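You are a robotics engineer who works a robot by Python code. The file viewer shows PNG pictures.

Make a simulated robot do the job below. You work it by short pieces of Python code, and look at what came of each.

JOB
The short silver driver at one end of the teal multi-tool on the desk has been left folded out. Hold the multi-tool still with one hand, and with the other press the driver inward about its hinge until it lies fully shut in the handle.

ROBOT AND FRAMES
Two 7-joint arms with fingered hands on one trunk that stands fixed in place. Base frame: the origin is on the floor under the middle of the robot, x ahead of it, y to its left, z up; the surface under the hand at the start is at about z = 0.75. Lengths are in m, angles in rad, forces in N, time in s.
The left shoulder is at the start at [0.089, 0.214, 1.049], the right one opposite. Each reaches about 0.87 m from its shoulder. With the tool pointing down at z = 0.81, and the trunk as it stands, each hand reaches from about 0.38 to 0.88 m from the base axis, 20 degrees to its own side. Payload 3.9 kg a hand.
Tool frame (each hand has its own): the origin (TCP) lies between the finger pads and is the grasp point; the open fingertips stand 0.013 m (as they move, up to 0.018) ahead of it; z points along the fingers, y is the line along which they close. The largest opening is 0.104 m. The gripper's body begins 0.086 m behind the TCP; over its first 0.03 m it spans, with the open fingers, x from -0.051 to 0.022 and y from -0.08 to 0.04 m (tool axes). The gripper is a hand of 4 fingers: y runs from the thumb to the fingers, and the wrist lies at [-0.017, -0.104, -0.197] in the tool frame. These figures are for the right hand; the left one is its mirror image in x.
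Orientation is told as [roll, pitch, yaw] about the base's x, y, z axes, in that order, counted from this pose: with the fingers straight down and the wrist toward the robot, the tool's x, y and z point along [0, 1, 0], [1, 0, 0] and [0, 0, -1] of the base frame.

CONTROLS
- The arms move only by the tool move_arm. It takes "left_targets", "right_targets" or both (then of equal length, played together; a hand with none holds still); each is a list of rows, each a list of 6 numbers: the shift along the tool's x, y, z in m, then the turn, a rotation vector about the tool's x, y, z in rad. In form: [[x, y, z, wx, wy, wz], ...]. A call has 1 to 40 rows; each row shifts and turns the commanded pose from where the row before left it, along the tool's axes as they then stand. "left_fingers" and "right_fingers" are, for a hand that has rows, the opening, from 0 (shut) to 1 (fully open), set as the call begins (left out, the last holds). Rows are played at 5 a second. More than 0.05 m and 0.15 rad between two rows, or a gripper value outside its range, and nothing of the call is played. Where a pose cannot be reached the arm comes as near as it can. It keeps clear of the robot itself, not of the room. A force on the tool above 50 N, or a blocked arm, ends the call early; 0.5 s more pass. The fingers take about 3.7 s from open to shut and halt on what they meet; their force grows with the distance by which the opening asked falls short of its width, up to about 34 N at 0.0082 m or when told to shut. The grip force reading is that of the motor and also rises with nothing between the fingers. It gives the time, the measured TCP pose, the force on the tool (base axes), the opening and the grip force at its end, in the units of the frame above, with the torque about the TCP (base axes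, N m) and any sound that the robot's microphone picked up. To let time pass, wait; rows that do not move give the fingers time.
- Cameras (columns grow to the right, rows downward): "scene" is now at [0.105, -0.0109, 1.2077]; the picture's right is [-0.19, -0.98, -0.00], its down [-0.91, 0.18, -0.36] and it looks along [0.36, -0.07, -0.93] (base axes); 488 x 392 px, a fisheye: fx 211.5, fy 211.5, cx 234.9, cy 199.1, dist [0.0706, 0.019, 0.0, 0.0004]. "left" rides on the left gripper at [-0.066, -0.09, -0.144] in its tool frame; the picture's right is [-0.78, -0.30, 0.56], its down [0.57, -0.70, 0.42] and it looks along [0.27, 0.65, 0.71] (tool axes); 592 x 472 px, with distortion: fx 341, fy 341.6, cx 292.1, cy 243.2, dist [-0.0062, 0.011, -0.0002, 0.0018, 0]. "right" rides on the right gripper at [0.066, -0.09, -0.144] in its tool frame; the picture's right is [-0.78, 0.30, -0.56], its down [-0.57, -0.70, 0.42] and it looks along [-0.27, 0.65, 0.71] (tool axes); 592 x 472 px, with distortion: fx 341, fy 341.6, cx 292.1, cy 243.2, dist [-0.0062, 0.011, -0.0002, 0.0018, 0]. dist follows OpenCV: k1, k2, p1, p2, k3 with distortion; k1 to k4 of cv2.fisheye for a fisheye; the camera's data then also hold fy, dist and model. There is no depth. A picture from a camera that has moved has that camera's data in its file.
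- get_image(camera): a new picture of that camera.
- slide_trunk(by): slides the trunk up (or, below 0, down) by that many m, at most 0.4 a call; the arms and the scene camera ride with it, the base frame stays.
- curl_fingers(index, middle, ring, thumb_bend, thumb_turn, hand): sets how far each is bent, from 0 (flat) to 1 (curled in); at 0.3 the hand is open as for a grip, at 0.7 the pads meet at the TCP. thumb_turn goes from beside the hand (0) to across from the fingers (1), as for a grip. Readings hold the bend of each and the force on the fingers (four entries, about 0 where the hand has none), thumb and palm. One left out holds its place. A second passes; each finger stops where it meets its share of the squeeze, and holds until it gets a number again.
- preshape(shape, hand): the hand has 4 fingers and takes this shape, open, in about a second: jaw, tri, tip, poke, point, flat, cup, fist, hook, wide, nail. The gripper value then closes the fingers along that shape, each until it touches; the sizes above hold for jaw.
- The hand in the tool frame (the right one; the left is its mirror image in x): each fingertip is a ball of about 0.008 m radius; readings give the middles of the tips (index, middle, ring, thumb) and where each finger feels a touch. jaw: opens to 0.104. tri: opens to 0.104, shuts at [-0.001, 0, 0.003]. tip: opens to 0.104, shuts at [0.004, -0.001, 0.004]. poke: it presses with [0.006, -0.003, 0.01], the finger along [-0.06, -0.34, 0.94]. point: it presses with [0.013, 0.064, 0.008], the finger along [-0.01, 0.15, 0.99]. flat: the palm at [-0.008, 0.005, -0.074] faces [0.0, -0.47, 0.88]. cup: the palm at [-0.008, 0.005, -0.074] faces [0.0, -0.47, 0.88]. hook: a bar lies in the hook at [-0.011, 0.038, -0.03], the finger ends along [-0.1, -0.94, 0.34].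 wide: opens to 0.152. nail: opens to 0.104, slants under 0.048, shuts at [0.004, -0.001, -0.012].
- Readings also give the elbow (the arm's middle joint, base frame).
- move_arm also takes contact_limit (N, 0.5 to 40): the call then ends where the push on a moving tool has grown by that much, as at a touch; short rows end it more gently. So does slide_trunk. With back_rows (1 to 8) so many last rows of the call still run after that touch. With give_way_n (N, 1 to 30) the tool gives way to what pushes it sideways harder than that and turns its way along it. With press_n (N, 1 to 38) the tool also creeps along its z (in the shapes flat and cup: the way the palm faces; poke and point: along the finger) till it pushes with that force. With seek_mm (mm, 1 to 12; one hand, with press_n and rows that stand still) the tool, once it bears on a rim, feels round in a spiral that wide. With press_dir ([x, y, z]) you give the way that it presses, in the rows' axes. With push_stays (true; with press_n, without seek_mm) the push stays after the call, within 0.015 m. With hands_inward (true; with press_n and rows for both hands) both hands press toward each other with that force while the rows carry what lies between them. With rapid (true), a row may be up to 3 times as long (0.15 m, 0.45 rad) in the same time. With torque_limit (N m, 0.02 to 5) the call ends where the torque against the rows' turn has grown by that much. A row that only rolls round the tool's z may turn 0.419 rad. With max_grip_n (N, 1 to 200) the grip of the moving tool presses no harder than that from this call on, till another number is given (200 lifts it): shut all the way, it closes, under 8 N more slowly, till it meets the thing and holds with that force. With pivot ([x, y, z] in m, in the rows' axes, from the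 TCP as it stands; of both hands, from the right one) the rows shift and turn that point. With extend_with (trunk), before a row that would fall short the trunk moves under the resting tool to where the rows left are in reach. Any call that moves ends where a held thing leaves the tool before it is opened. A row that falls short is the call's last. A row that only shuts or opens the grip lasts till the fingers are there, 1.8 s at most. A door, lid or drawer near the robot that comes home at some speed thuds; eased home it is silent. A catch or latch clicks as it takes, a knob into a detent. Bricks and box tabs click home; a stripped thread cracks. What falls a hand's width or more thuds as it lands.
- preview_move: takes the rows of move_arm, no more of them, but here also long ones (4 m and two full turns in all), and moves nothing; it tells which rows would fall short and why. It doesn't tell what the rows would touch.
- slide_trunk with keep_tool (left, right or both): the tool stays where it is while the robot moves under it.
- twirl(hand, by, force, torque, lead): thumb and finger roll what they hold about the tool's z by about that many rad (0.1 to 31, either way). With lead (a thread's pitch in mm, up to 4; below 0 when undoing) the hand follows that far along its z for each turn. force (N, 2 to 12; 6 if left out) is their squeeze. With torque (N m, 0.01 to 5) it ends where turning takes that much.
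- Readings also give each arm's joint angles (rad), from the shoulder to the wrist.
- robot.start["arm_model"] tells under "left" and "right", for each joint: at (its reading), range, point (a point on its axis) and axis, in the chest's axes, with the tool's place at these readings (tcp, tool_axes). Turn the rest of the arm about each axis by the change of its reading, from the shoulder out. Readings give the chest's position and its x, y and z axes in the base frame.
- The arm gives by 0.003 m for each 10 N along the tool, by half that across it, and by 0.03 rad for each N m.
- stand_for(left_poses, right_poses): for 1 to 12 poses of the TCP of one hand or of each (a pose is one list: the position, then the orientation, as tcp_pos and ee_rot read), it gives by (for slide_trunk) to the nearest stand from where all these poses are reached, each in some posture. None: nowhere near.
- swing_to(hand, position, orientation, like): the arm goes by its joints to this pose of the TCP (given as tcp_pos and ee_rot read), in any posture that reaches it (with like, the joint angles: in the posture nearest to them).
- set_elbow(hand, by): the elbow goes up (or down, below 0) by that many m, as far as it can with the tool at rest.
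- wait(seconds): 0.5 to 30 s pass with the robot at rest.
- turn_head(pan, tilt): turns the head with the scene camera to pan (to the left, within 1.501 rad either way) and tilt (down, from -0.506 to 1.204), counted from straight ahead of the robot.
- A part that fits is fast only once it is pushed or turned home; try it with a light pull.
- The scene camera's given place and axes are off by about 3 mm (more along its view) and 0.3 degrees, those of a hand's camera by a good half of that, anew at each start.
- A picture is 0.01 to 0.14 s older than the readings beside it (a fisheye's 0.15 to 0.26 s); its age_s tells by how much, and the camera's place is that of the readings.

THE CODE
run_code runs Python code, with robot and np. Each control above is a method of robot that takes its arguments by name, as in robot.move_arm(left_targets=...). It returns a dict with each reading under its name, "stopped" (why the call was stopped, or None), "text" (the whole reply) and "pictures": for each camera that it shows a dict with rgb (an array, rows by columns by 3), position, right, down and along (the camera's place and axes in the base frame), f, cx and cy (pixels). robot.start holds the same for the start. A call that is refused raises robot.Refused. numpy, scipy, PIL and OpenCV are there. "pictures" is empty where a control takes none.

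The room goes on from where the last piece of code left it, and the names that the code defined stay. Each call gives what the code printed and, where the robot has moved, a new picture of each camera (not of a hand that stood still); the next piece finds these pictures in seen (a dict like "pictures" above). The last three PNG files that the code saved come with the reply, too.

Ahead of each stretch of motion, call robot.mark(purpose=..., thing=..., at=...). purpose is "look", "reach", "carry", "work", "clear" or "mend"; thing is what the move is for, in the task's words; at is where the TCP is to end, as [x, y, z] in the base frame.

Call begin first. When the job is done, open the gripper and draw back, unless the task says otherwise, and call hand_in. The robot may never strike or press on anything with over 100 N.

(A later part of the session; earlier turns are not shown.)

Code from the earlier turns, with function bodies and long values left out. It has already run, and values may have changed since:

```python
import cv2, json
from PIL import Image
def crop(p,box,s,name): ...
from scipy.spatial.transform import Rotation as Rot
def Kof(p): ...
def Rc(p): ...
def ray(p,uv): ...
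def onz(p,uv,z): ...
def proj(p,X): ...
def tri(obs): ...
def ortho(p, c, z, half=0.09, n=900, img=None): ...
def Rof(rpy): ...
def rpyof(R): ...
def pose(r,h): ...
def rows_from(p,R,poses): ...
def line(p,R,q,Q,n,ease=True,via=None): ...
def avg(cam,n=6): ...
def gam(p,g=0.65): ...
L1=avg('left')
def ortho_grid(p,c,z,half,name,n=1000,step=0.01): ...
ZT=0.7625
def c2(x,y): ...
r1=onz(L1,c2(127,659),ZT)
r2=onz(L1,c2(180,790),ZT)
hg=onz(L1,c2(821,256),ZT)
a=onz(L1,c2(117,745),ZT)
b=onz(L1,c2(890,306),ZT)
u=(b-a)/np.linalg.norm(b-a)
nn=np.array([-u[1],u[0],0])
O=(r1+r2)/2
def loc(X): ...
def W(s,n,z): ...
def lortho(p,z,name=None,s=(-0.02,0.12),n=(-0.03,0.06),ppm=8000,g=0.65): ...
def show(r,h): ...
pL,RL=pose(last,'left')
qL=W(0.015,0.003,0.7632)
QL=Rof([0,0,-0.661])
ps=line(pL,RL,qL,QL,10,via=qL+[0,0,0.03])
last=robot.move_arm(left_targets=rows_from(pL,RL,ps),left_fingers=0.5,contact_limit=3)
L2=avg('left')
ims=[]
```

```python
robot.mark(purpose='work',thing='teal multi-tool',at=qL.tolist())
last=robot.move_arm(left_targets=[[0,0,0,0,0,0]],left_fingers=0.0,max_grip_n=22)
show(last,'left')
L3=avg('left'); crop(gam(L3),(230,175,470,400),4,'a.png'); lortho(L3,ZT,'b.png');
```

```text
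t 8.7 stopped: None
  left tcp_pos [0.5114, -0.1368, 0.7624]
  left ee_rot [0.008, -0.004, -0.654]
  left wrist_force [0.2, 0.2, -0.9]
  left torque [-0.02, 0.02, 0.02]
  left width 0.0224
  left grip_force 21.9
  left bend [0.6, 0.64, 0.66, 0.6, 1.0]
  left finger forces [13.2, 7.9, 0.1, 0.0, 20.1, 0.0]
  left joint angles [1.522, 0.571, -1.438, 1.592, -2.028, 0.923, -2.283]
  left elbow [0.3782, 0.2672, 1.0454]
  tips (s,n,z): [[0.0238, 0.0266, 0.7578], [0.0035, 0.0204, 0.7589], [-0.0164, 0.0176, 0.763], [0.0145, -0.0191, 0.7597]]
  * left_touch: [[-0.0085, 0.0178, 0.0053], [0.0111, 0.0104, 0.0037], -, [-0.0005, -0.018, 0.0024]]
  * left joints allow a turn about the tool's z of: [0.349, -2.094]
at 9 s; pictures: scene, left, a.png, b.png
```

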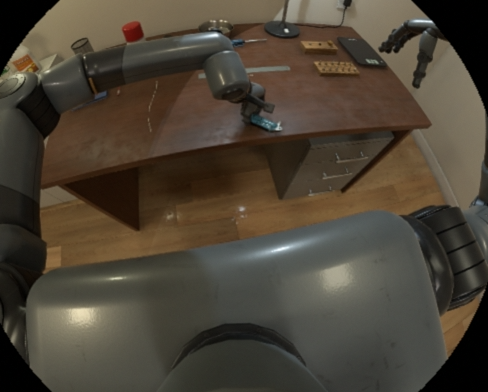

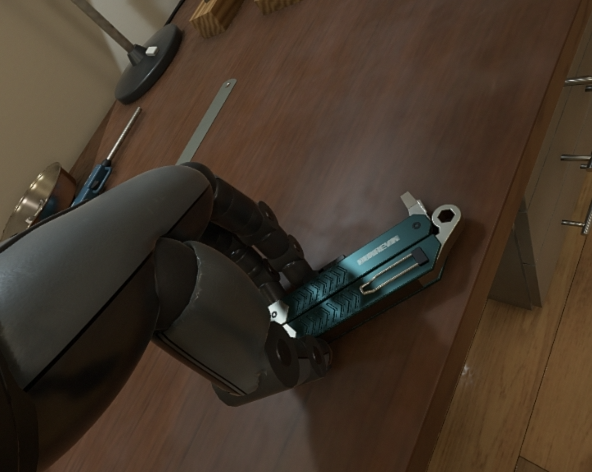

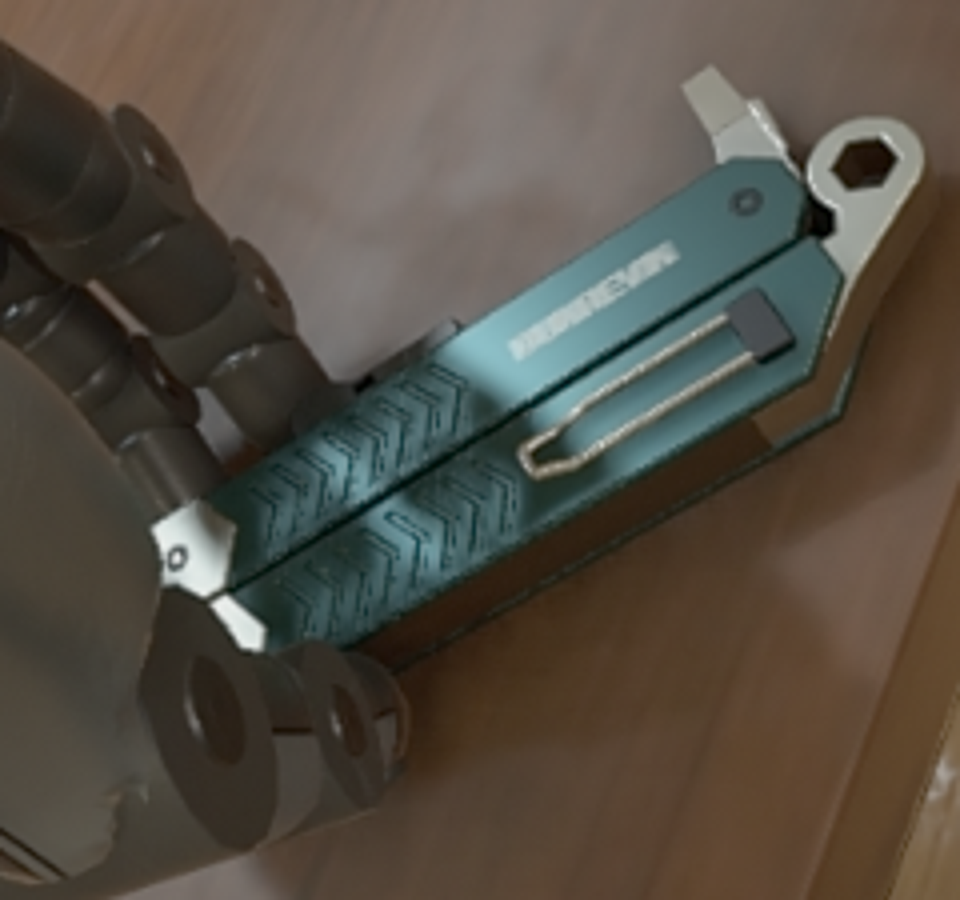

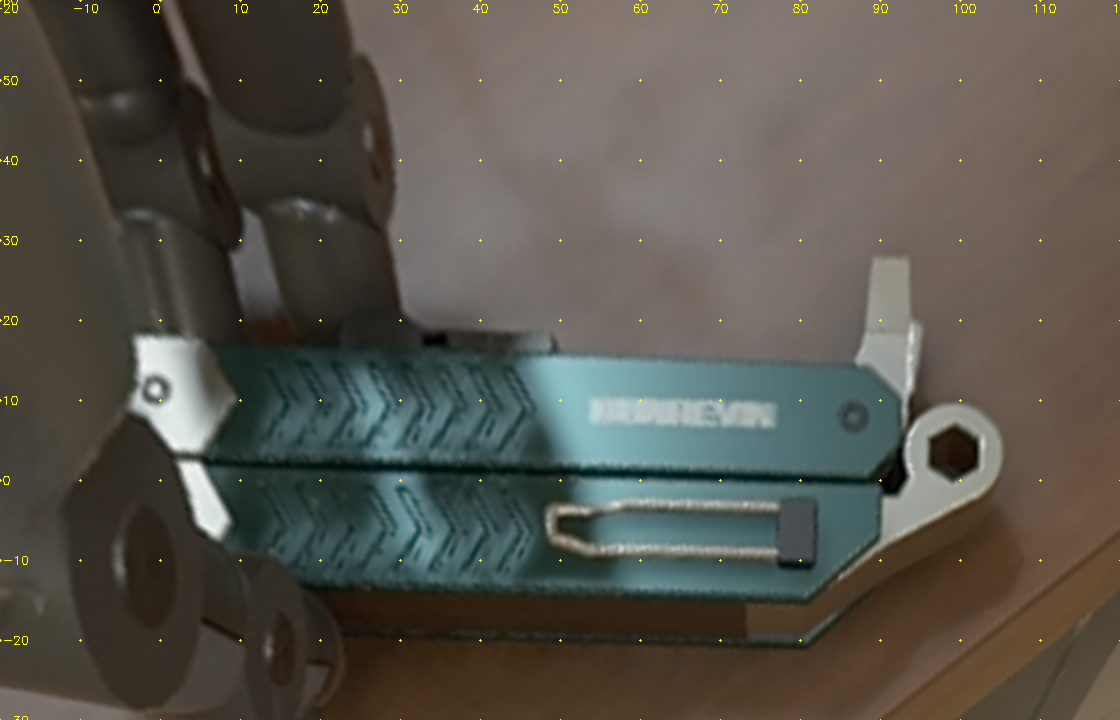

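```python
def Rright(psi,lean):
    return Rot.from_rotvec(-u*lean).as_matrix()@Rof([0,0,psi])
tipR=np.array([0.013,0.063,0.0])
pR,RR=pose(last,'right')
for psi in [0.9,1.1,1.3,1.5]:
  for lean in [0,0.15]:
    Q=Rright(psi,lean)
    ps=line(pR,RR,W(0.110,0.029,0.79)-Q@tipR,Q,16)+[(W(0.108,0.029,0.759)-Q@tipR,Q),(W(0.088,0.035,0.759)-Q@tipR,Q),(W(0.068,0.022,0.759)-Q@tipR,Q)]
    t=robot.preview_move(right_targets=rows_from(pR,RR,ps))
    print(psi,lean,'finger.n',(Q@np.array([-0.01,0.15,0.99]))@nn,t['text'].split('\n')[0][:300])
print(t.keys())
```

```text
0.9 0 finger.n 0.011509317996832025 every row is in reach
0.9 0.15 finger.n -0.13656367038682693 every row is in reach
1.1 0 finger.n -0.018498995020309873 every row is in reach
1.1 0.15 finger.n -0.1662350223958285 every row is in reach
1.3 0 finger.n -0.04776981148294651 every row is in reach
1.3 0.15 finger.n -0.19517715914165779 every row is in reach
1.5 0 finger.n -0.07513619630811541 every row is in reach
1.5 0.15 finger.n -0.2222362489644526 every row is in reach
dict_keys(['stopped', 'text', 'every row is in reach', 'right fingertips at the last pose, as now bent (base frame)', 'pictures'])
at 9 s; pictures: scene
```

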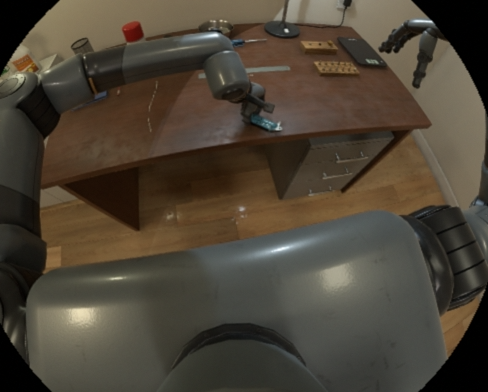

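```python
QR=Rright(1.3,0.1)
robot.mark(purpose='reach',thing='short silver driver',at=(W(0.110,0.029,0.78)-QR@tipR).tolist())
last=robot.preshape(shape='point',hand='right')
print(last['right_fingertips'],last['right_bend'])
T=np.array(last['right_fingertips'])
for psi,lean in [(1.3,0),(1.3,0.1),(1.3,0.2),(0.9,0.15)]:
    Q=Rright(psi,lean); q=W(0.068,0.022,0.759)-Q@T[0]
    print(psi,lean,[loc(q+Q@t).round(4).tolist() for t in T],'cam',loc(q+Q@np.array([0.066,-0.09,-0.144])),'wrist',loc(q+Q@np.array([-0.017,-0.104,-0.197])))
    print('   min s of the hand box',min(loc(q+Q@np.array([x,y,z]))[0] for x in(-0.051,0.028) for y in(-0.052,0.07) for z in(-0.129,0.008)))
print(loc(L3['position']))
```

```text
[[0.0127, 0.0649, -0.0017], [-0.0108, -0.0073, -0.0501], [-0.0299, -0.0109, -0.055], [0.021, 0.0324, -0.027]] [0.28, 0.96, 0.96, 0.93, 0.82]
1.3 0 [[0.068, 0.022, 0.759], [0.1258, 0.0712, 0.8074], [0.1219, 0.0902, 0.8123], [0.1012, 0.0267, 0.7843]] cam [0.2315 0.0316 0.9013] wrist [0.2129 0.1137 0.9543]
   min s of the hand box 0.03906870338147233
1.3 0.1 [[0.068, 0.022, 0.759], [0.1258, 0.0758, 0.8022], [0.1219, 0.0952, 0.8052], [0.1012, 0.0292, 0.7837]] cam [0.2315 0.0457 0.8996] wrist [0.2129 0.1327 0.9442]
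   min s of the hand box 0.039068703381472315
1.3 0.2 [[0.068, 0.022, 0.759], [0.1258, 0.0798, 0.7967], [0.1219, 0.0994, 0.7977], [0.1012, 0.0316, 0.7829]] cam [0.2315 0.0597 0.8966] wrist [0.2129 0.1506 0.9322]
   min s of the hand box 0.03906870338147239
0.9 0.15 [[0.068, 0.022, 0.759], [0.1404, 0.0517, 0.8035], [0.1442, 0.0713, 0.8054], [0.1004, 0.0173, 0.7853]] cam [ 0.2224 -0.011   0.9079] wrist [0.2372 0.0789 0.9479]
   min s of the hand box 0.06274625625059564
[ 0.0805 -0.0857  0.9061]
at 10 s; pictures: scene, right
```

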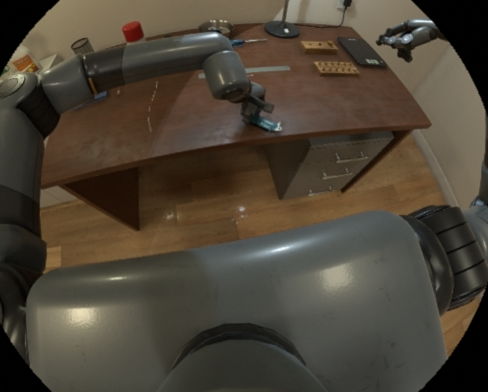

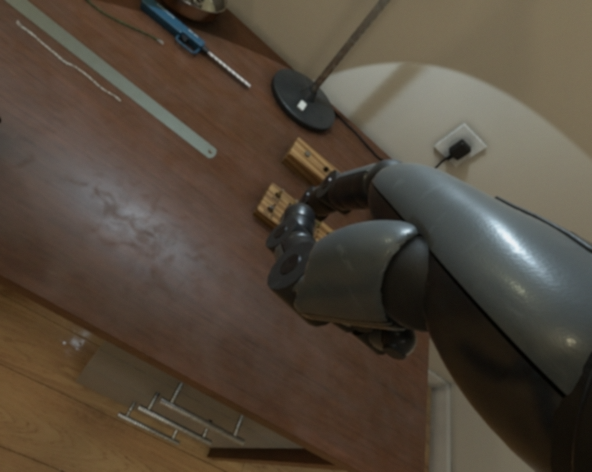

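```python
tipR=T[0].copy()
QR=Rright(1.2,0.12)
pR,RR=pose(last,'right')
qR=W(0.110,0.029,0.785)-QR@tipR
ps=line(pR,RR,qR,QR,16,via=0.75*qR+0.25*pR+[0,0,0.05])
rows=rows_from(pR,RR,ps)
print(robot.preview_move(right_targets=rows)['text'])
robot.mark(purpose='reach',thing='short silver driver',at=qR.tolist())
last=robot.move_arm(right_targets=rows)
show(last,'right');show(last,'left')
R1=avg('right');L4=avg('left')
lortho(R1,ZT,'a.png');lortho(L4,ZT,'b.png');
```

```text
every row is in reach
right fingertips at the last pose, as now bent (base frame): [[0.473, -0.227, 0.784], [0.473, -0.307, 0.827], [0.49, -0.317, 0.83], [0.457, -0.256, 0.809]]
t 13.9 stopped: None
  right tcp_pos [0.461, -0.2914, 0.7788]
  right ee_rot [0.115, -0.035, 1.195]
  right wrist_force [-0.2, 0.5, 0.0]
  right torque [0.02, -0.02, 0.01]
  right width 0.0001
  right grip_force 0.0
  right bend [0.29, 1.0, 1.0, 1.0, 0.87]
  right finger forces [0.1, 0.0, 0.1, 0.0, 0.1, 0.0]
  right joint angles [0.087, 1.066, 0.075, 2.049, 1.705, -1.477, -0.653]
  right elbow [0.1201, -0.4754, 0.8893]
  tips (s,n,z): [[0.1105, 0.0299, 0.7822], [0.1719, 0.0788, 0.8324], [0.1688, 0.0989, 0.8358], [0.1447, 0.0369, 0.8082]]
  * left_touch: [[-0.01, 0.0162, 0.0044], [0.011, 0.0106, 0.0027], -, [-0.0007, -0.0204, 0.0023]]
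  * right joints allow a turn about the tool's z of: [3.142, -2.618]
t 13.9 stopped: None
  left tcp_pos [0.5114, -0.1368, 0.7625]
  left ee_rot [0.006, -0.002, -0.666]
  left wrist_force [0.0, 0.6, 1.0]
  left torque [0.01, 0.03, -0.02]
  left width 0.0224
  left grip_force 15.2
  left bend [0.6, 0.64, 0.66, 0.6, 1.0]
  left finger forces [8.9, 6.0, 0.0, 0.0, 16.7, 0.0]
  left joint angles [1.52, 0.572, -1.438, 1.588, -2.021, 0.916, -2.299]
  left elbow [0.3745, 0.269, 1.0452]
  tips (s,n,z): [[0.024, 0.0265, 0.7579], [0.0042, 0.0194, 0.7583], [-0.0163, 0.018, 0.763], [0.0153, -0.0202, 0.7593]]
  * left_touch: [[-0.01, 0.0162, 0.0044], [0.011, 0.0106, 0.0027], -, [-0.0007, -0.0204, 0.0023]]
  * right joints allow a turn about the tool's z of: [3.142, -2.618]
at 14 s; pictures: scene, right, a.png, b.png
```

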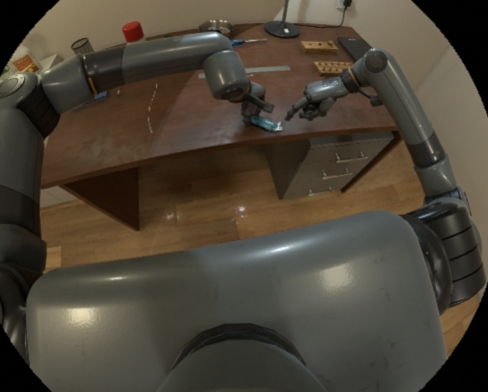

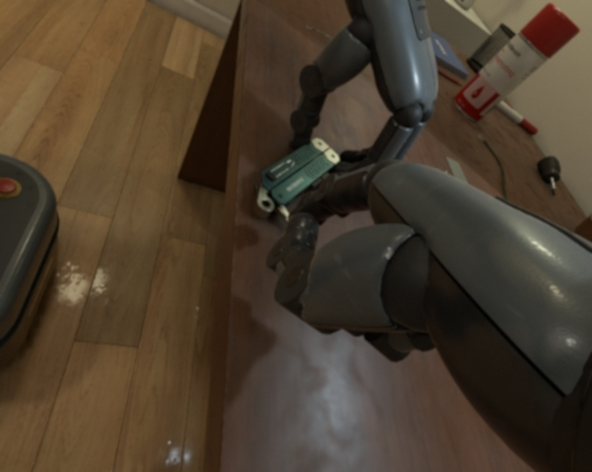

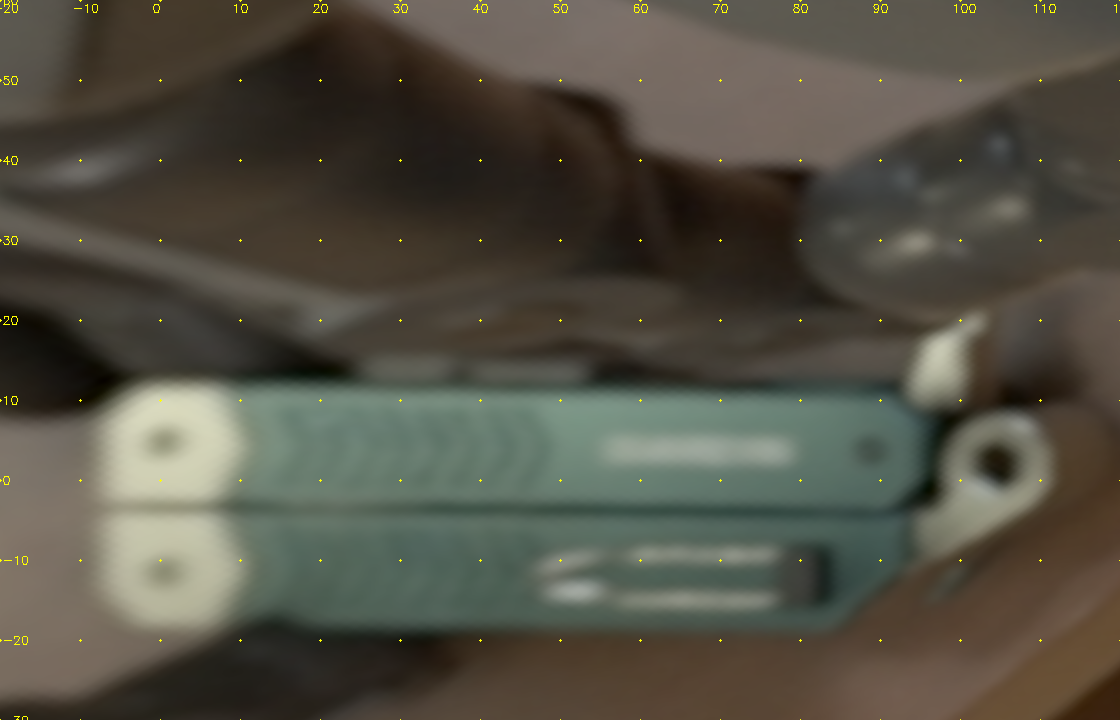

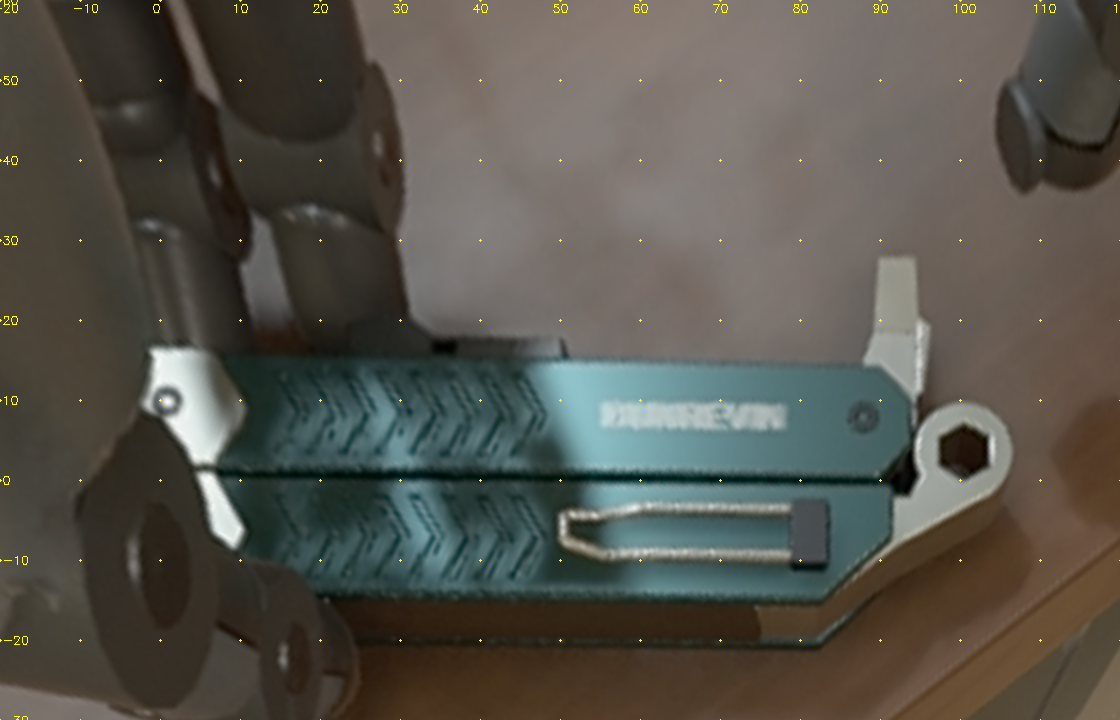

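```python
def overlay(p,r,box,sc,name,g=0.65):
    im=np.clip(gam(p,g)['rgb'],0,255).astype(np.uint8)[box[1]:box[3],box[0]:box[2]]
    im=np.ascontiguousarray(cv2.resize(im,None,fx=sc,fy=sc,interpolation=cv2.INTER_CUBIC))
    q,Q=pose(r,'right'); X=q+Q@np.array(r['right_fingertips'][0])
    d=X-p['position']; d/=np.linalg.norm(d); e1=np.cross(d,[0,0,1]);e1/=np.linalg.norm(e1);e2=np.cross(d,e1)
    pts=[X]+[X+0.008*(np.cos(a)*e1+np.sin(a)*e2) for a in np.linspace(0,2*np.pi,24)]
    for uv in proj(p,pts):
        cv2.circle(im,(int((uv[0]-box[0]+0.5)*sc),int((uv[1]-box[1]+0.5)*sc)),1,(255,255,0),-1)
    Image.fromarray(im).save(name)
overlay(L4,last,(330,90,480,260),6,'a.png')
overlay(R1,last,(240,110,400,250),6,'b.png')
print(last['right_fingertips'])
X,e=tri([(L4,proj(L4,W(0.0878,0.008,ZT))[0]),(R1,proj(R1,W(0.0888,0.0035,ZT))[0])]);print(loc(X),e)
X,e=tri([(L4,proj(L4,W(0.0008,0.0098,ZT))[0]),(R1,proj(R1,W(0.0005,0.0048,ZT))[0])]);print(loc(X),e)
```

```text
[[0.0127, 0.0635, 0.0003], [-0.0107, -0.0073, -0.0555], [-0.0303, -0.0099, -0.0613], [0.0187, 0.0297, -0.0264]]
[0.0887 0.005  0.7641] [array([4. , 1.5]), array([2.6, 0. ])]
[0.0038 0.0061 0.7658] [array([2.4, 1.2]), array([ 1.6, -0.3])]
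at 14 s; pictures: a.png, b.png
```

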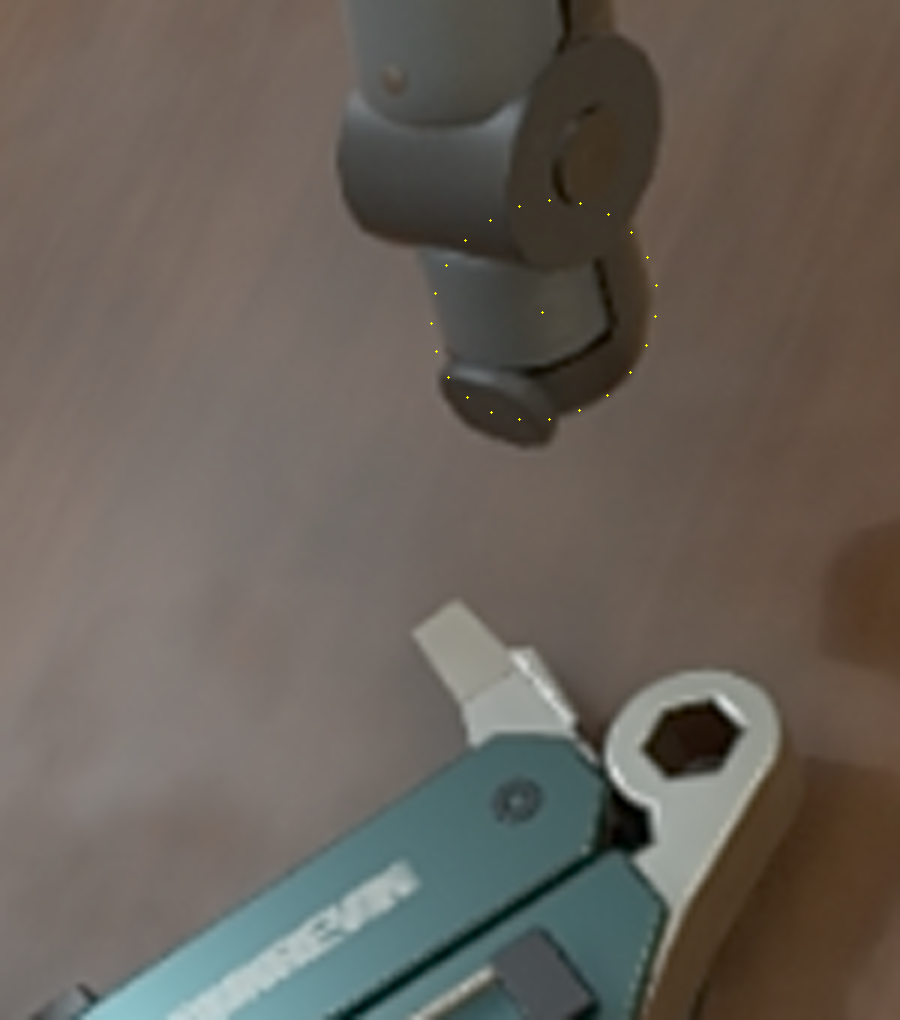

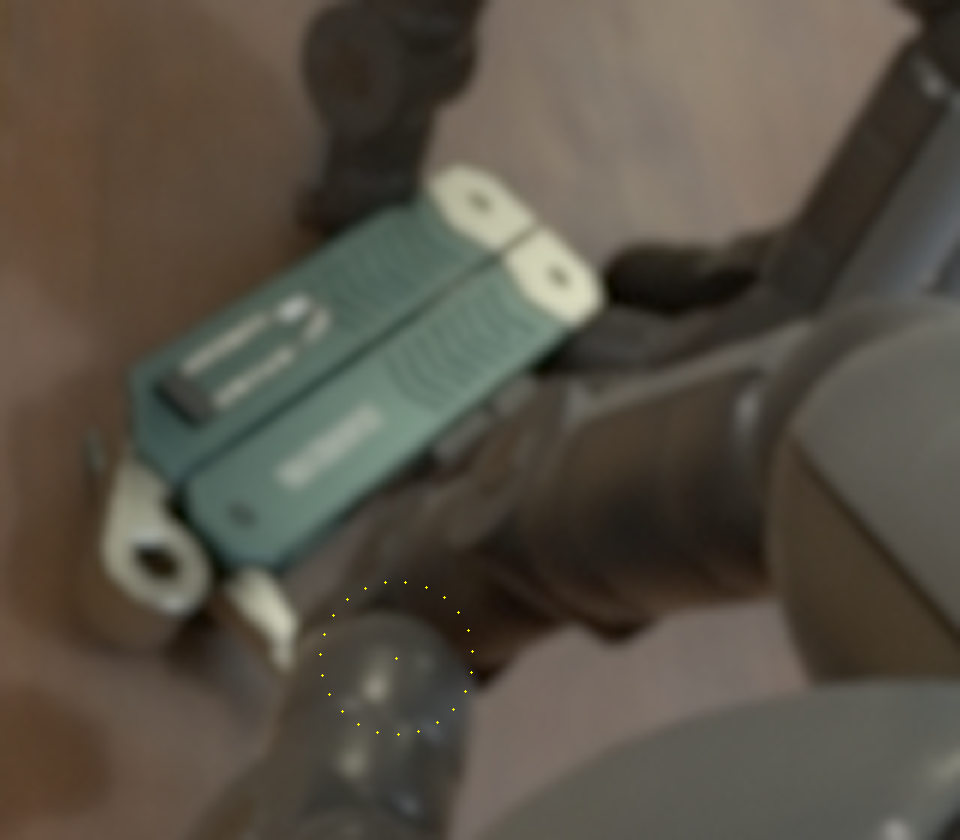

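```python
tipR=np.array(last['right_fingertips'][0])
pR,RR=pose(last,'right')
qR=W(0.1075,0.0265,0.7590)-QR@tipR
ps=line(pR,RR,qR,QR,6)
robot.mark(purpose='reach',thing='short silver driver',at=qR.tolist())
last=robot.move_arm(right_targets=rows_from(pR,RR,ps),contact_limit=3)
show(last,'right');show(last,'left')
L5=avg('left')
overlay(L5,last,(330,130,480,280),6,'a.png');lortho(L5,0.758,'b.png');
```

```text
t 15.5 stopped: None
  right tcp_pos [0.4602, -0.2883, 0.7562]
  right ee_rot [0.115, -0.035, 1.195]
  right wrist_force [-0.2, 0.7, -0.6]
  right torque [0.03, 0.03, 0.05]
  right width 0.0001
  right grip_force 0.0
  right bend [0.29, 1.0, 1.0, 1.0, 0.87]
  right finger forces [0.0, 0.1, 0.1, 0.0, 0.1, 0.0]
  right joint angles [0.072, 1.045, 0.037, 2.04, 1.665, -1.443, -0.677]
  right elbow [0.1153, -0.4719, 0.8779]
  tips (s,n,z): [[0.1086, 0.0274, 0.7596], [0.1699, 0.0762, 0.8098], [0.1669, 0.0963, 0.8132], [0.1427, 0.0344, 0.7856]]
  * left_touch: [[-0.0102, 0.017, 0.0039], [0.0112, 0.0102, 0.0015], -, [-0.0009, -0.0203, 0.0034]]
  * right joints allow a turn about the tool's z of: [3.142, -2.793]
t 15.5 stopped: None
  left tcp_pos [0.5113, -0.137, 0.7625]
  left ee_rot [0.006, -0.001, -0.663]
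  left wrist_force [-0.2, -0.9, 1.0]
  left torque [-0.04, 0.02, 0.01]
  left width 0.0227
  left grip_force 15.3
  left bend [0.6, 0.64, 0.66, 0.6, 1.0]
  left finger forces [9.2, 6.4, 0.0, 0.0, 16.3, 0.0]
  left joint angles [1.52, 0.572, -1.438, 1.588, -2.021, 0.918, -2.299]
  left elbow [0.3745, 0.269, 1.0452]
  tips (s,n,z): [[0.0242, 0.0265, 0.7579], [0.0044, 0.0194, 0.7583], [-0.0161, 0.0179, 0.763], [0.0149, -0.0204, 0.76]]
  * left_touch: [[-0.0102, 0.017, 0.0039], [0.0112, 0.0102, 0.0015], -, [-0.0009, -0.0203, 0.0034]]
  * right joints allow a turn about the tool's z of: [3.142, -2.793]
at 16 s; pictures: scene, right, a.png, b.png
```

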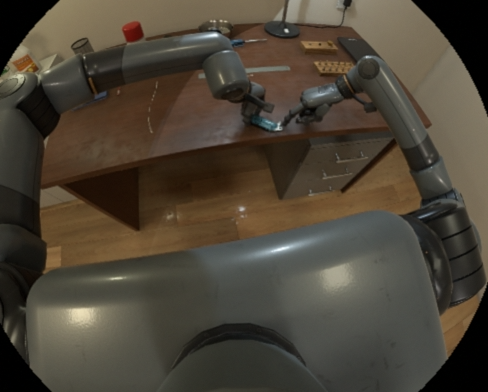

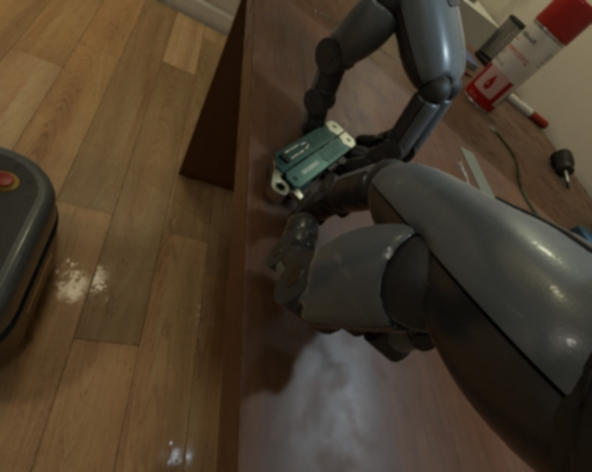

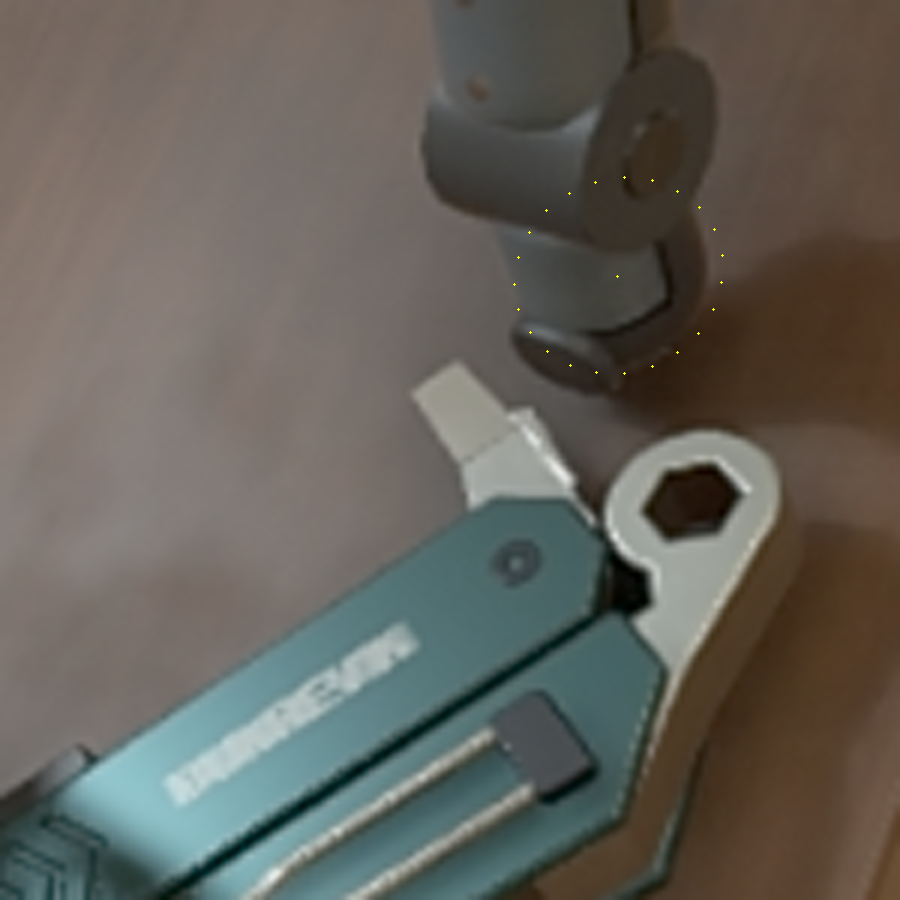

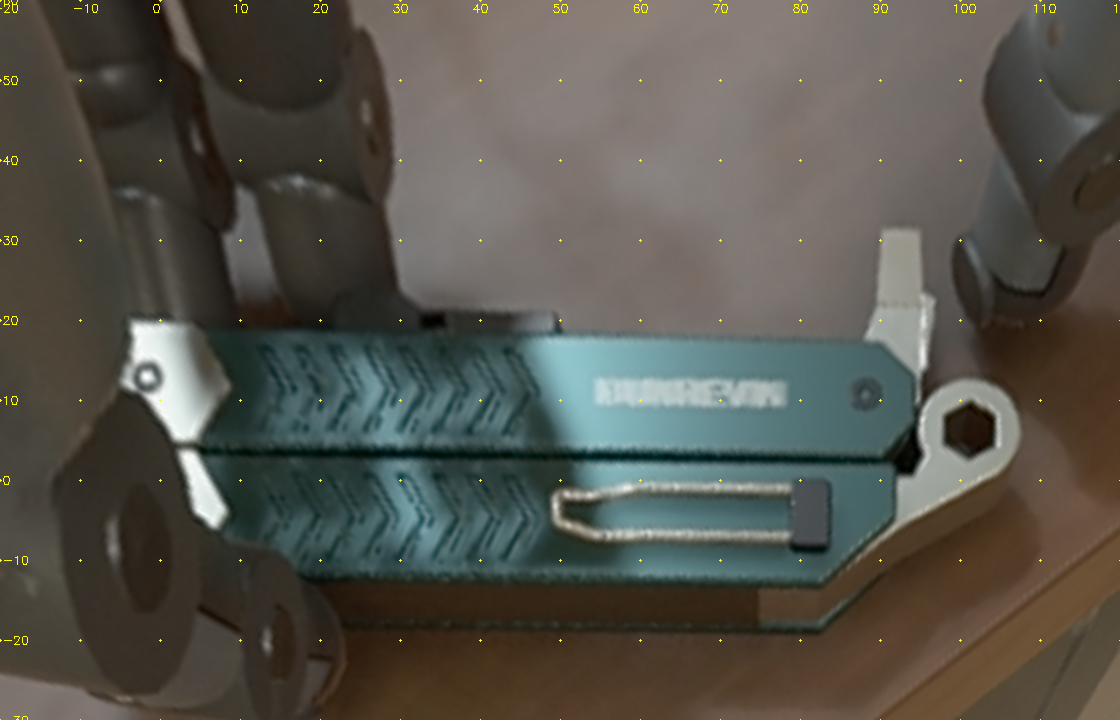

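```python
H=np.array([0.0880,0.0072])
def ball(th,a,b):
    th=np.radians(th); return H+a*np.array([-np.cos(th),np.sin(th)])+b*np.array([np.sin(th),np.cos(th)])
pR,RR=pose(last,'right')
N=14
pts=[ball(98*(1-i/N),0.0195-0.004*i/N,0.015) for i in range(N+1)]
print(np.array(pts).T)
ps=[(W(s,n,0.7589)-RR@tipR,RR) for s,n in pts]
robot.mark(purpose='work',thing='short silver driver',at=ps[-1][0].tolist())
last=robot.move_arm(right_targets=rows_from(pR,RR,ps),contact_limit=10)
show(last,'right');show(last,'left')
L6=avg('left');R6=avg('right')
overlay(L6,last,(310,130,480,300),6,'a.png');lortho(L6,ZT,'b.png');overlay(R6,last,(220,110,380,270),6,'c.png')
```

```text
[[0.1056 0.1033 0.1009 0.0984 0.0958 0.0932 0.0905 0.0878 0.0852 0.0827 0.0803 0.0781 0.076  0.0742 0.0725]
 [0.0244 0.0261 0.0276 0.0287 0.0296 0.0301 0.0303 0.0302 0.0299 0.0292 0.0283 0.0271 0.0256 0.024  0.0222]]
t 19.0 stopped: None
  right tcp_pos [0.4778, -0.2564, 0.7567]
  right ee_rot [0.115, -0.035, 1.195]
  right wrist_force [0.2, 0.3, 0.2]
  right torque [-0.01, 0.02, 0.01]
  right width 0.096
  right grip_force 0.0
  right bend [0.3, 1.0, 1.0, 1.0, 0.87]
  right finger forces [0.2, 0.0, 0.0, 0.0, 0.1, 0.1]
  right joint angles [0.169, 1.011, -0.068, 2.039, 1.607, -1.417, -0.607]
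  right elbow [0.1393, -0.4657, 0.8755]
  tips (s,n,z): [[0.0726, 0.0217, 0.7601], [0.1339, 0.0706, 0.8103], [0.1309, 0.0907, 0.8137], [0.1067, 0.0287, 0.7861]]
  * left_touch: [[-0.0098, 0.0171, 0.0041], [0.011, 0.0107, 0.0031], -, [0.0001, -0.0188, 0.0021]]
  * right joints allow a turn about the tool's z of: [1.92, -2.793]
  * heard: click
t 19.0 stopped: None
  left tcp_pos [0.5111, -0.1369, 0.7623]
  left ee_rot [0.004, -0.002, -0.66]
  left wrist_force [-0.6, 0.2, 0.0]
  left torque [-0.04, 0.07, -0.04]
  left width 0.0226
  left grip_force 21.7
  left bend [0.6, 0.64, 0.66, 0.6, 1.0]
  left finger forces [12.1, 9.9, 0.0, 0.0, 22.0, 0.0]
  left joint angles [1.518, 0.572, -1.438, 1.59, -2.021, 0.918, -2.295]
  left elbow [0.3745, 0.269, 1.0452]
  tips (s,n,z): [[0.0242, 0.0263, 0.7577], [0.0044, 0.0191, 0.7581], [-0.0161, 0.0176, 0.7628], [0.0138, -0.0195, 0.7595]]
  * left_touch: [[-0.0098, 0.0171, 0.0041], [0.011, 0.0107, 0.0031], -, [0.0001, -0.0188, 0.0021]]
  * right joints allow a turn about the tool's z of: [1.92, -2.793]
  * heard: click
at 19 s; pictures: scene, right, a.png, b.png, c.png
```

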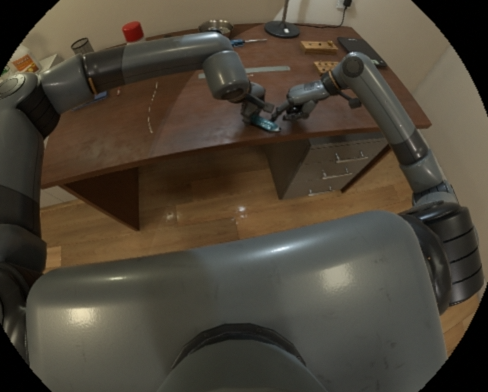

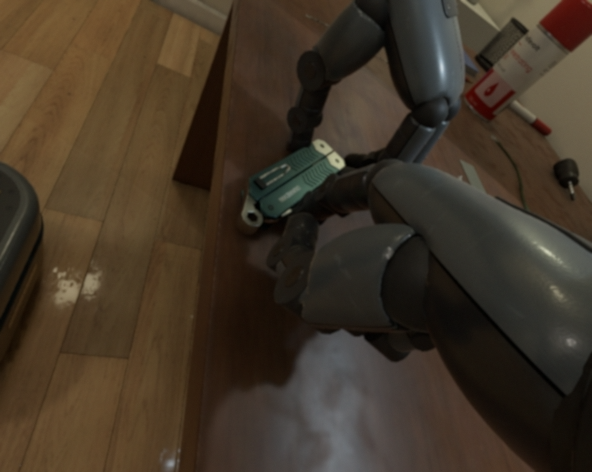

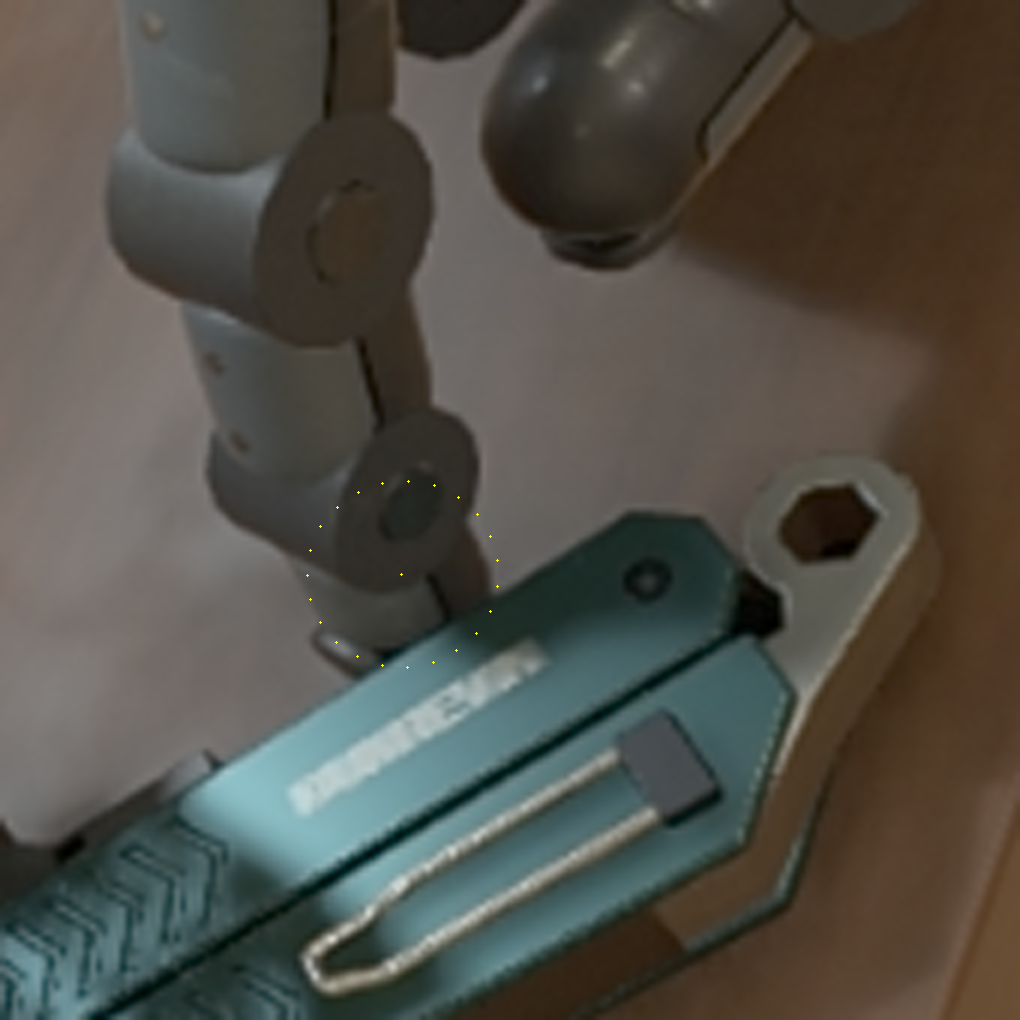

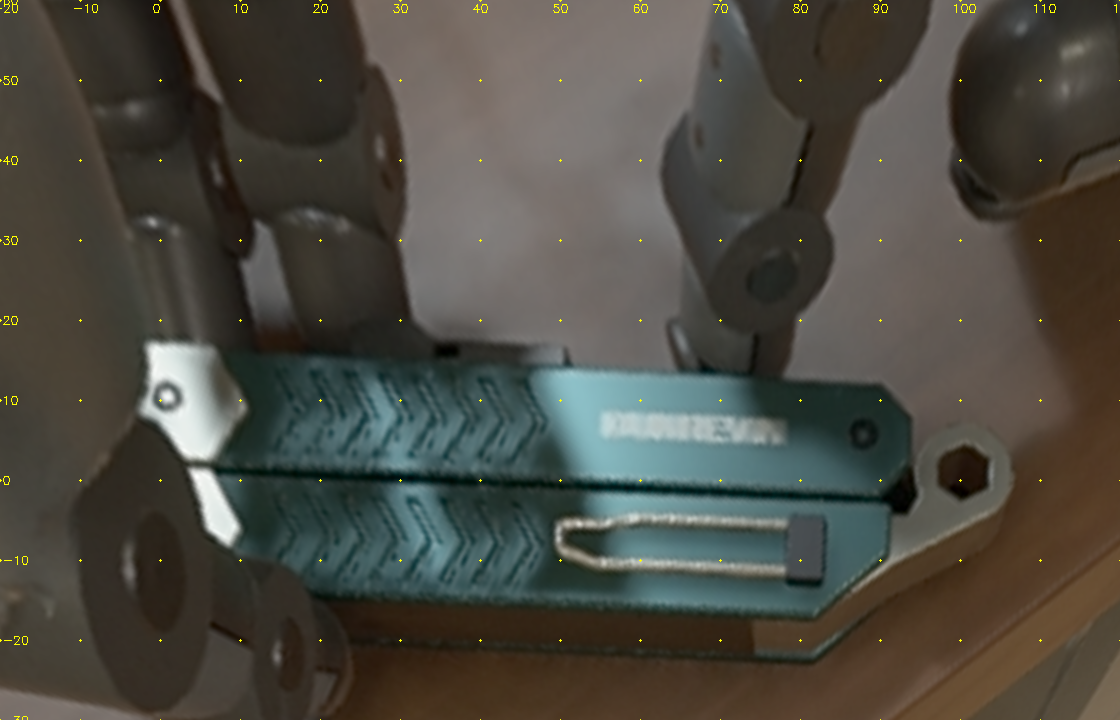

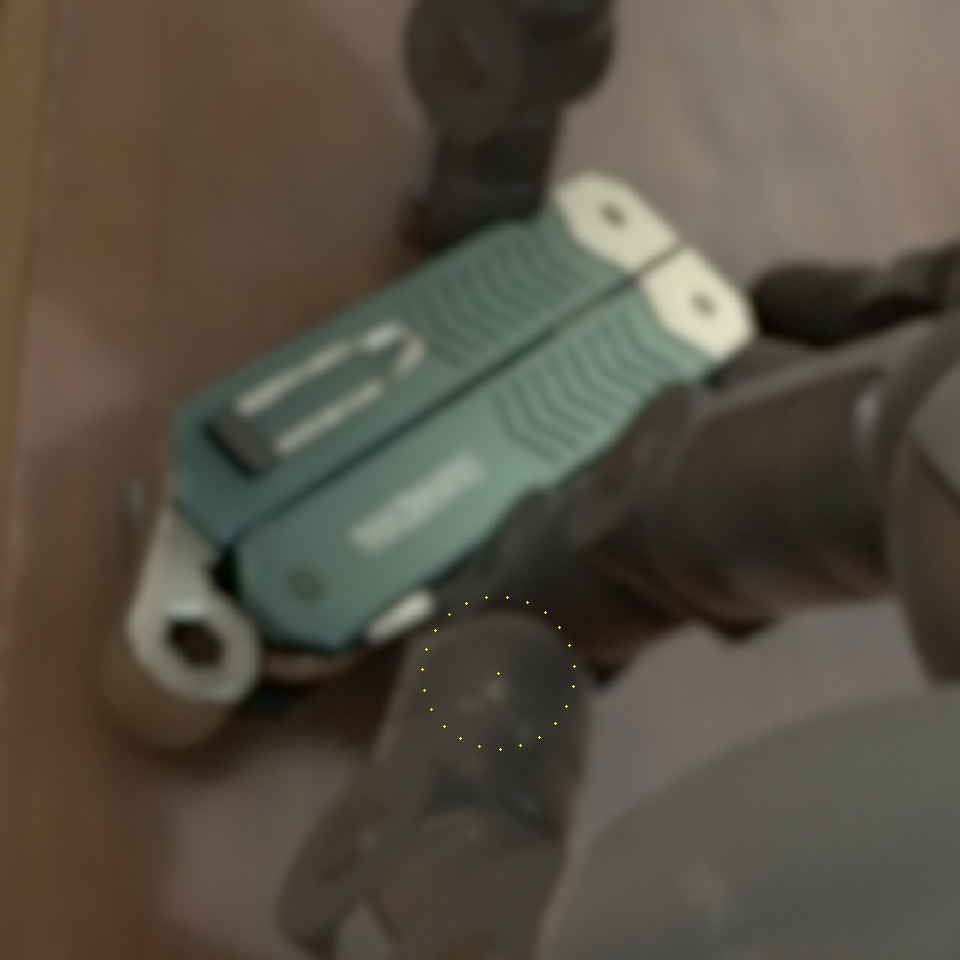

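```python
print(loc(R6['position']))
A=lortho(R6,0.7635,s=(0.045,0.115),n=(-0.01,0.03),ppm=12000);B=lortho(L2,0.760,s=(0.045,0.115),n=(-0.002,0.038),ppm=12000)
Image.fromarray(np.vstack([A,B])).save('a.png')
crop(gam(L5),(392,185,442,235),18,'b.png')
```

```text
[0.2335 0.0297 0.9039]
at 19 s; pictures: a.png, b.png
```

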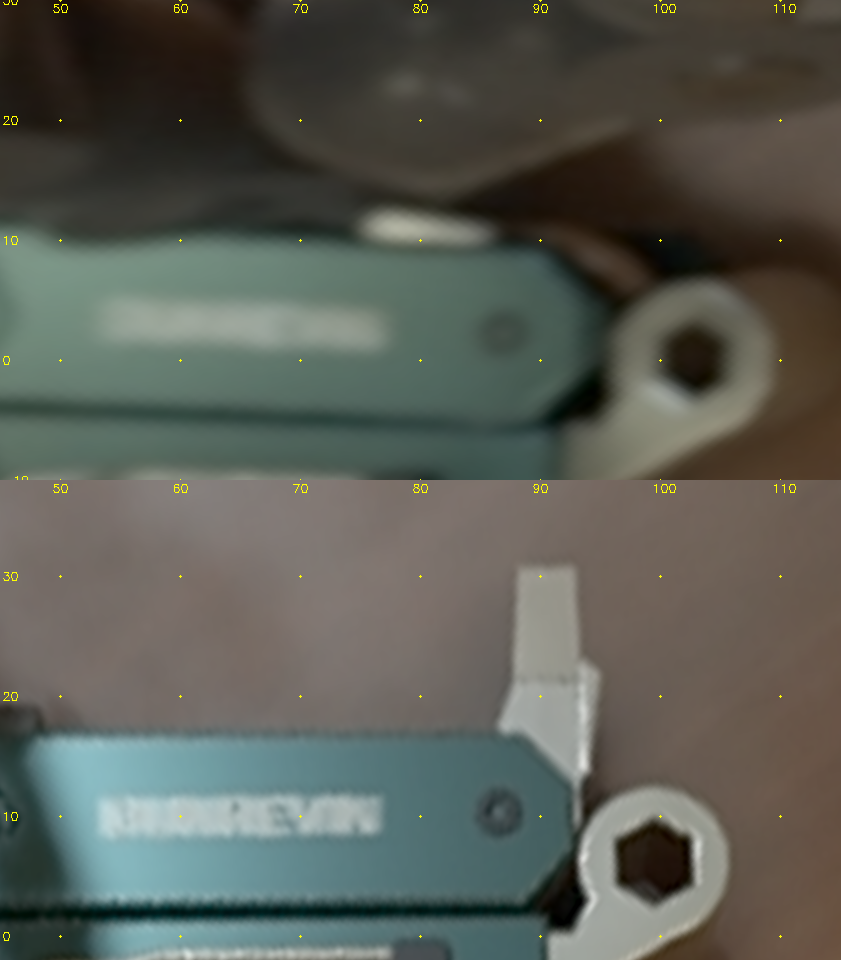

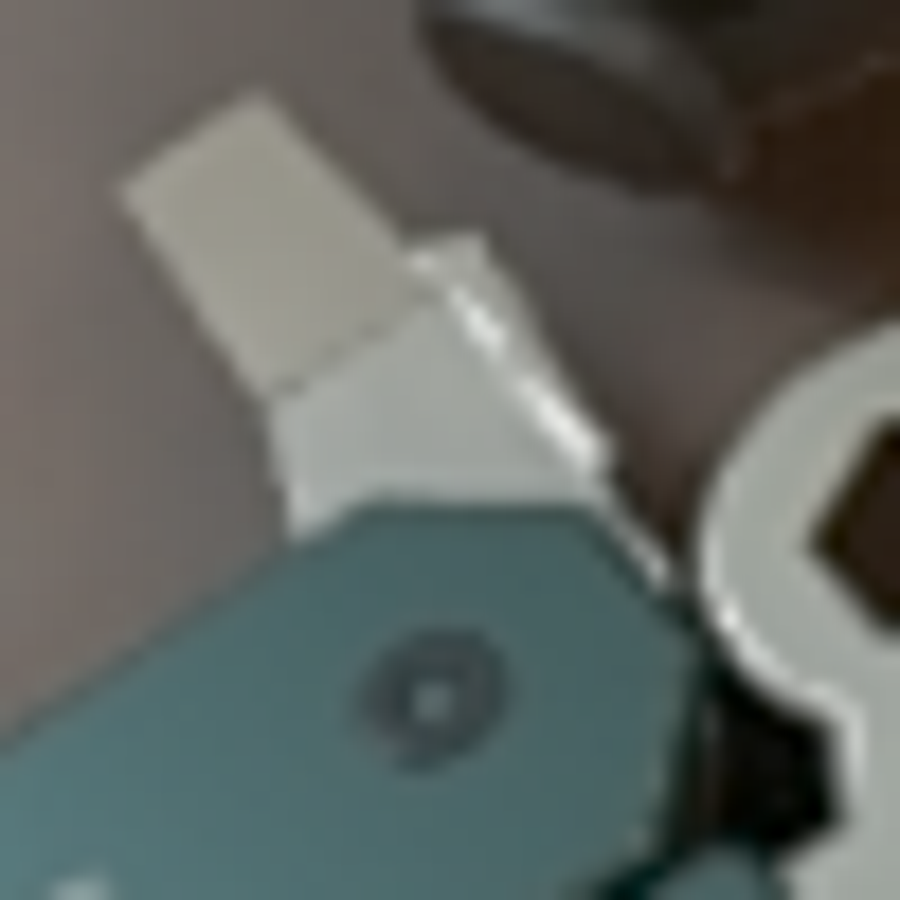

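```python
pR,RR=pose(last,'right')
d=-0.003*nn+0.001*u+np.array([0,0,-0.0008])
ps=line(pR,RR,pR+d,RR,4,ease=False)
robot.mark(purpose='work',thing='short silver driver',at=(pR+d).tolist())
last=robot.move_arm(right_targets=rows_from(pR,RR,ps),contact_limit=5)
show(last,'right');show(last,'left')
L7=avg('left');R7=avg('right')
A=lortho(R6,0.7635,s=(0.045,0.115),n=(-0.01,0.03),ppm=12000);B=lortho(R7,0.7635,s=(0.045,0.115),n=(-0.01,0.03),ppm=12000)
Image.fromarray(np.vstack([A,B])).save('a.png');lortho(L7,ZT,'b.png');
```

```text
t 20.3 stopped: None
  right tcp_pos [0.4767, -0.2542, 0.7541]
  right ee_rot [0.113, -0.035, 1.193]
  right wrist_force [0.4, -0.8, 0.0]
  right torque [0.03, -0.02, -0.04]
  right width 0.096
  right grip_force 0.0
  right bend [0.3, 1.0, 1.0, 1.0, 0.87]
  right finger forces [0.7, 0.0, 0.0, 0.0, 0.0, 0.0]
  right joint angles [0.164, 1.011, -0.068, 2.044, 1.606, -1.414, -0.604]
  right elbow [0.1382, -0.4652, 0.8762]
  tips (s,n,z): [[0.073, 0.0196, 0.7579], [0.1329, 0.0682, 0.8078], [0.1299, 0.0883, 0.8112], [0.1056, 0.0265, 0.7835]]
  * left_touch: [[-0.0112, 0.016, 0.0038], [0.0105, 0.0107, 0.0009], -, [-0.0004, -0.0206, 0.003]]
  * right_touch: [[0.0186, 0.0611, -0.0002], -, -, -]
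  * right joints allow a turn about the tool's z of: [1.92, -2.793]
t 20.3 stopped: None
  left tcp_pos [0.5109, -0.1367, 0.7624]
  left ee_rot [0.003, -0.003, -0.664]
  left wrist_force [-0.5, 1.4, 1.0]
  left torque [-0.04, 0.05, -0.04]
  left width 0.0226
  left grip_force 19.9
  left bend [0.6, 0.64, 0.66, 0.6, 1.0]
  left finger forces [11.0, 8.0, 0.1, 0.0, 20.6, 0.1]
  left joint angles [1.518, 0.572, -1.438, 1.59, -2.019, 0.918, -2.299]
  left elbow [0.3745, 0.269, 1.0452]
  tips (s,n,z): [[0.0242, 0.026, 0.7578], [0.0044, 0.0189, 0.7582], [-0.0161, 0.0174, 0.7628], [0.0151, -0.0198, 0.7593]]
  * left_touch: [[-0.0112, 0.016, 0.0038], [0.0105, 0.0107, 0.0009], -, [-0.0004, -0.0206, 0.003]]
  * right_touch: [[0.0186, 0.0611, -0.0002], -, -, -]
  * right joints allow a turn about the tool's z of: [1.92, -2.793]
at 20 s; pictures: scene, a.png, b.png
```

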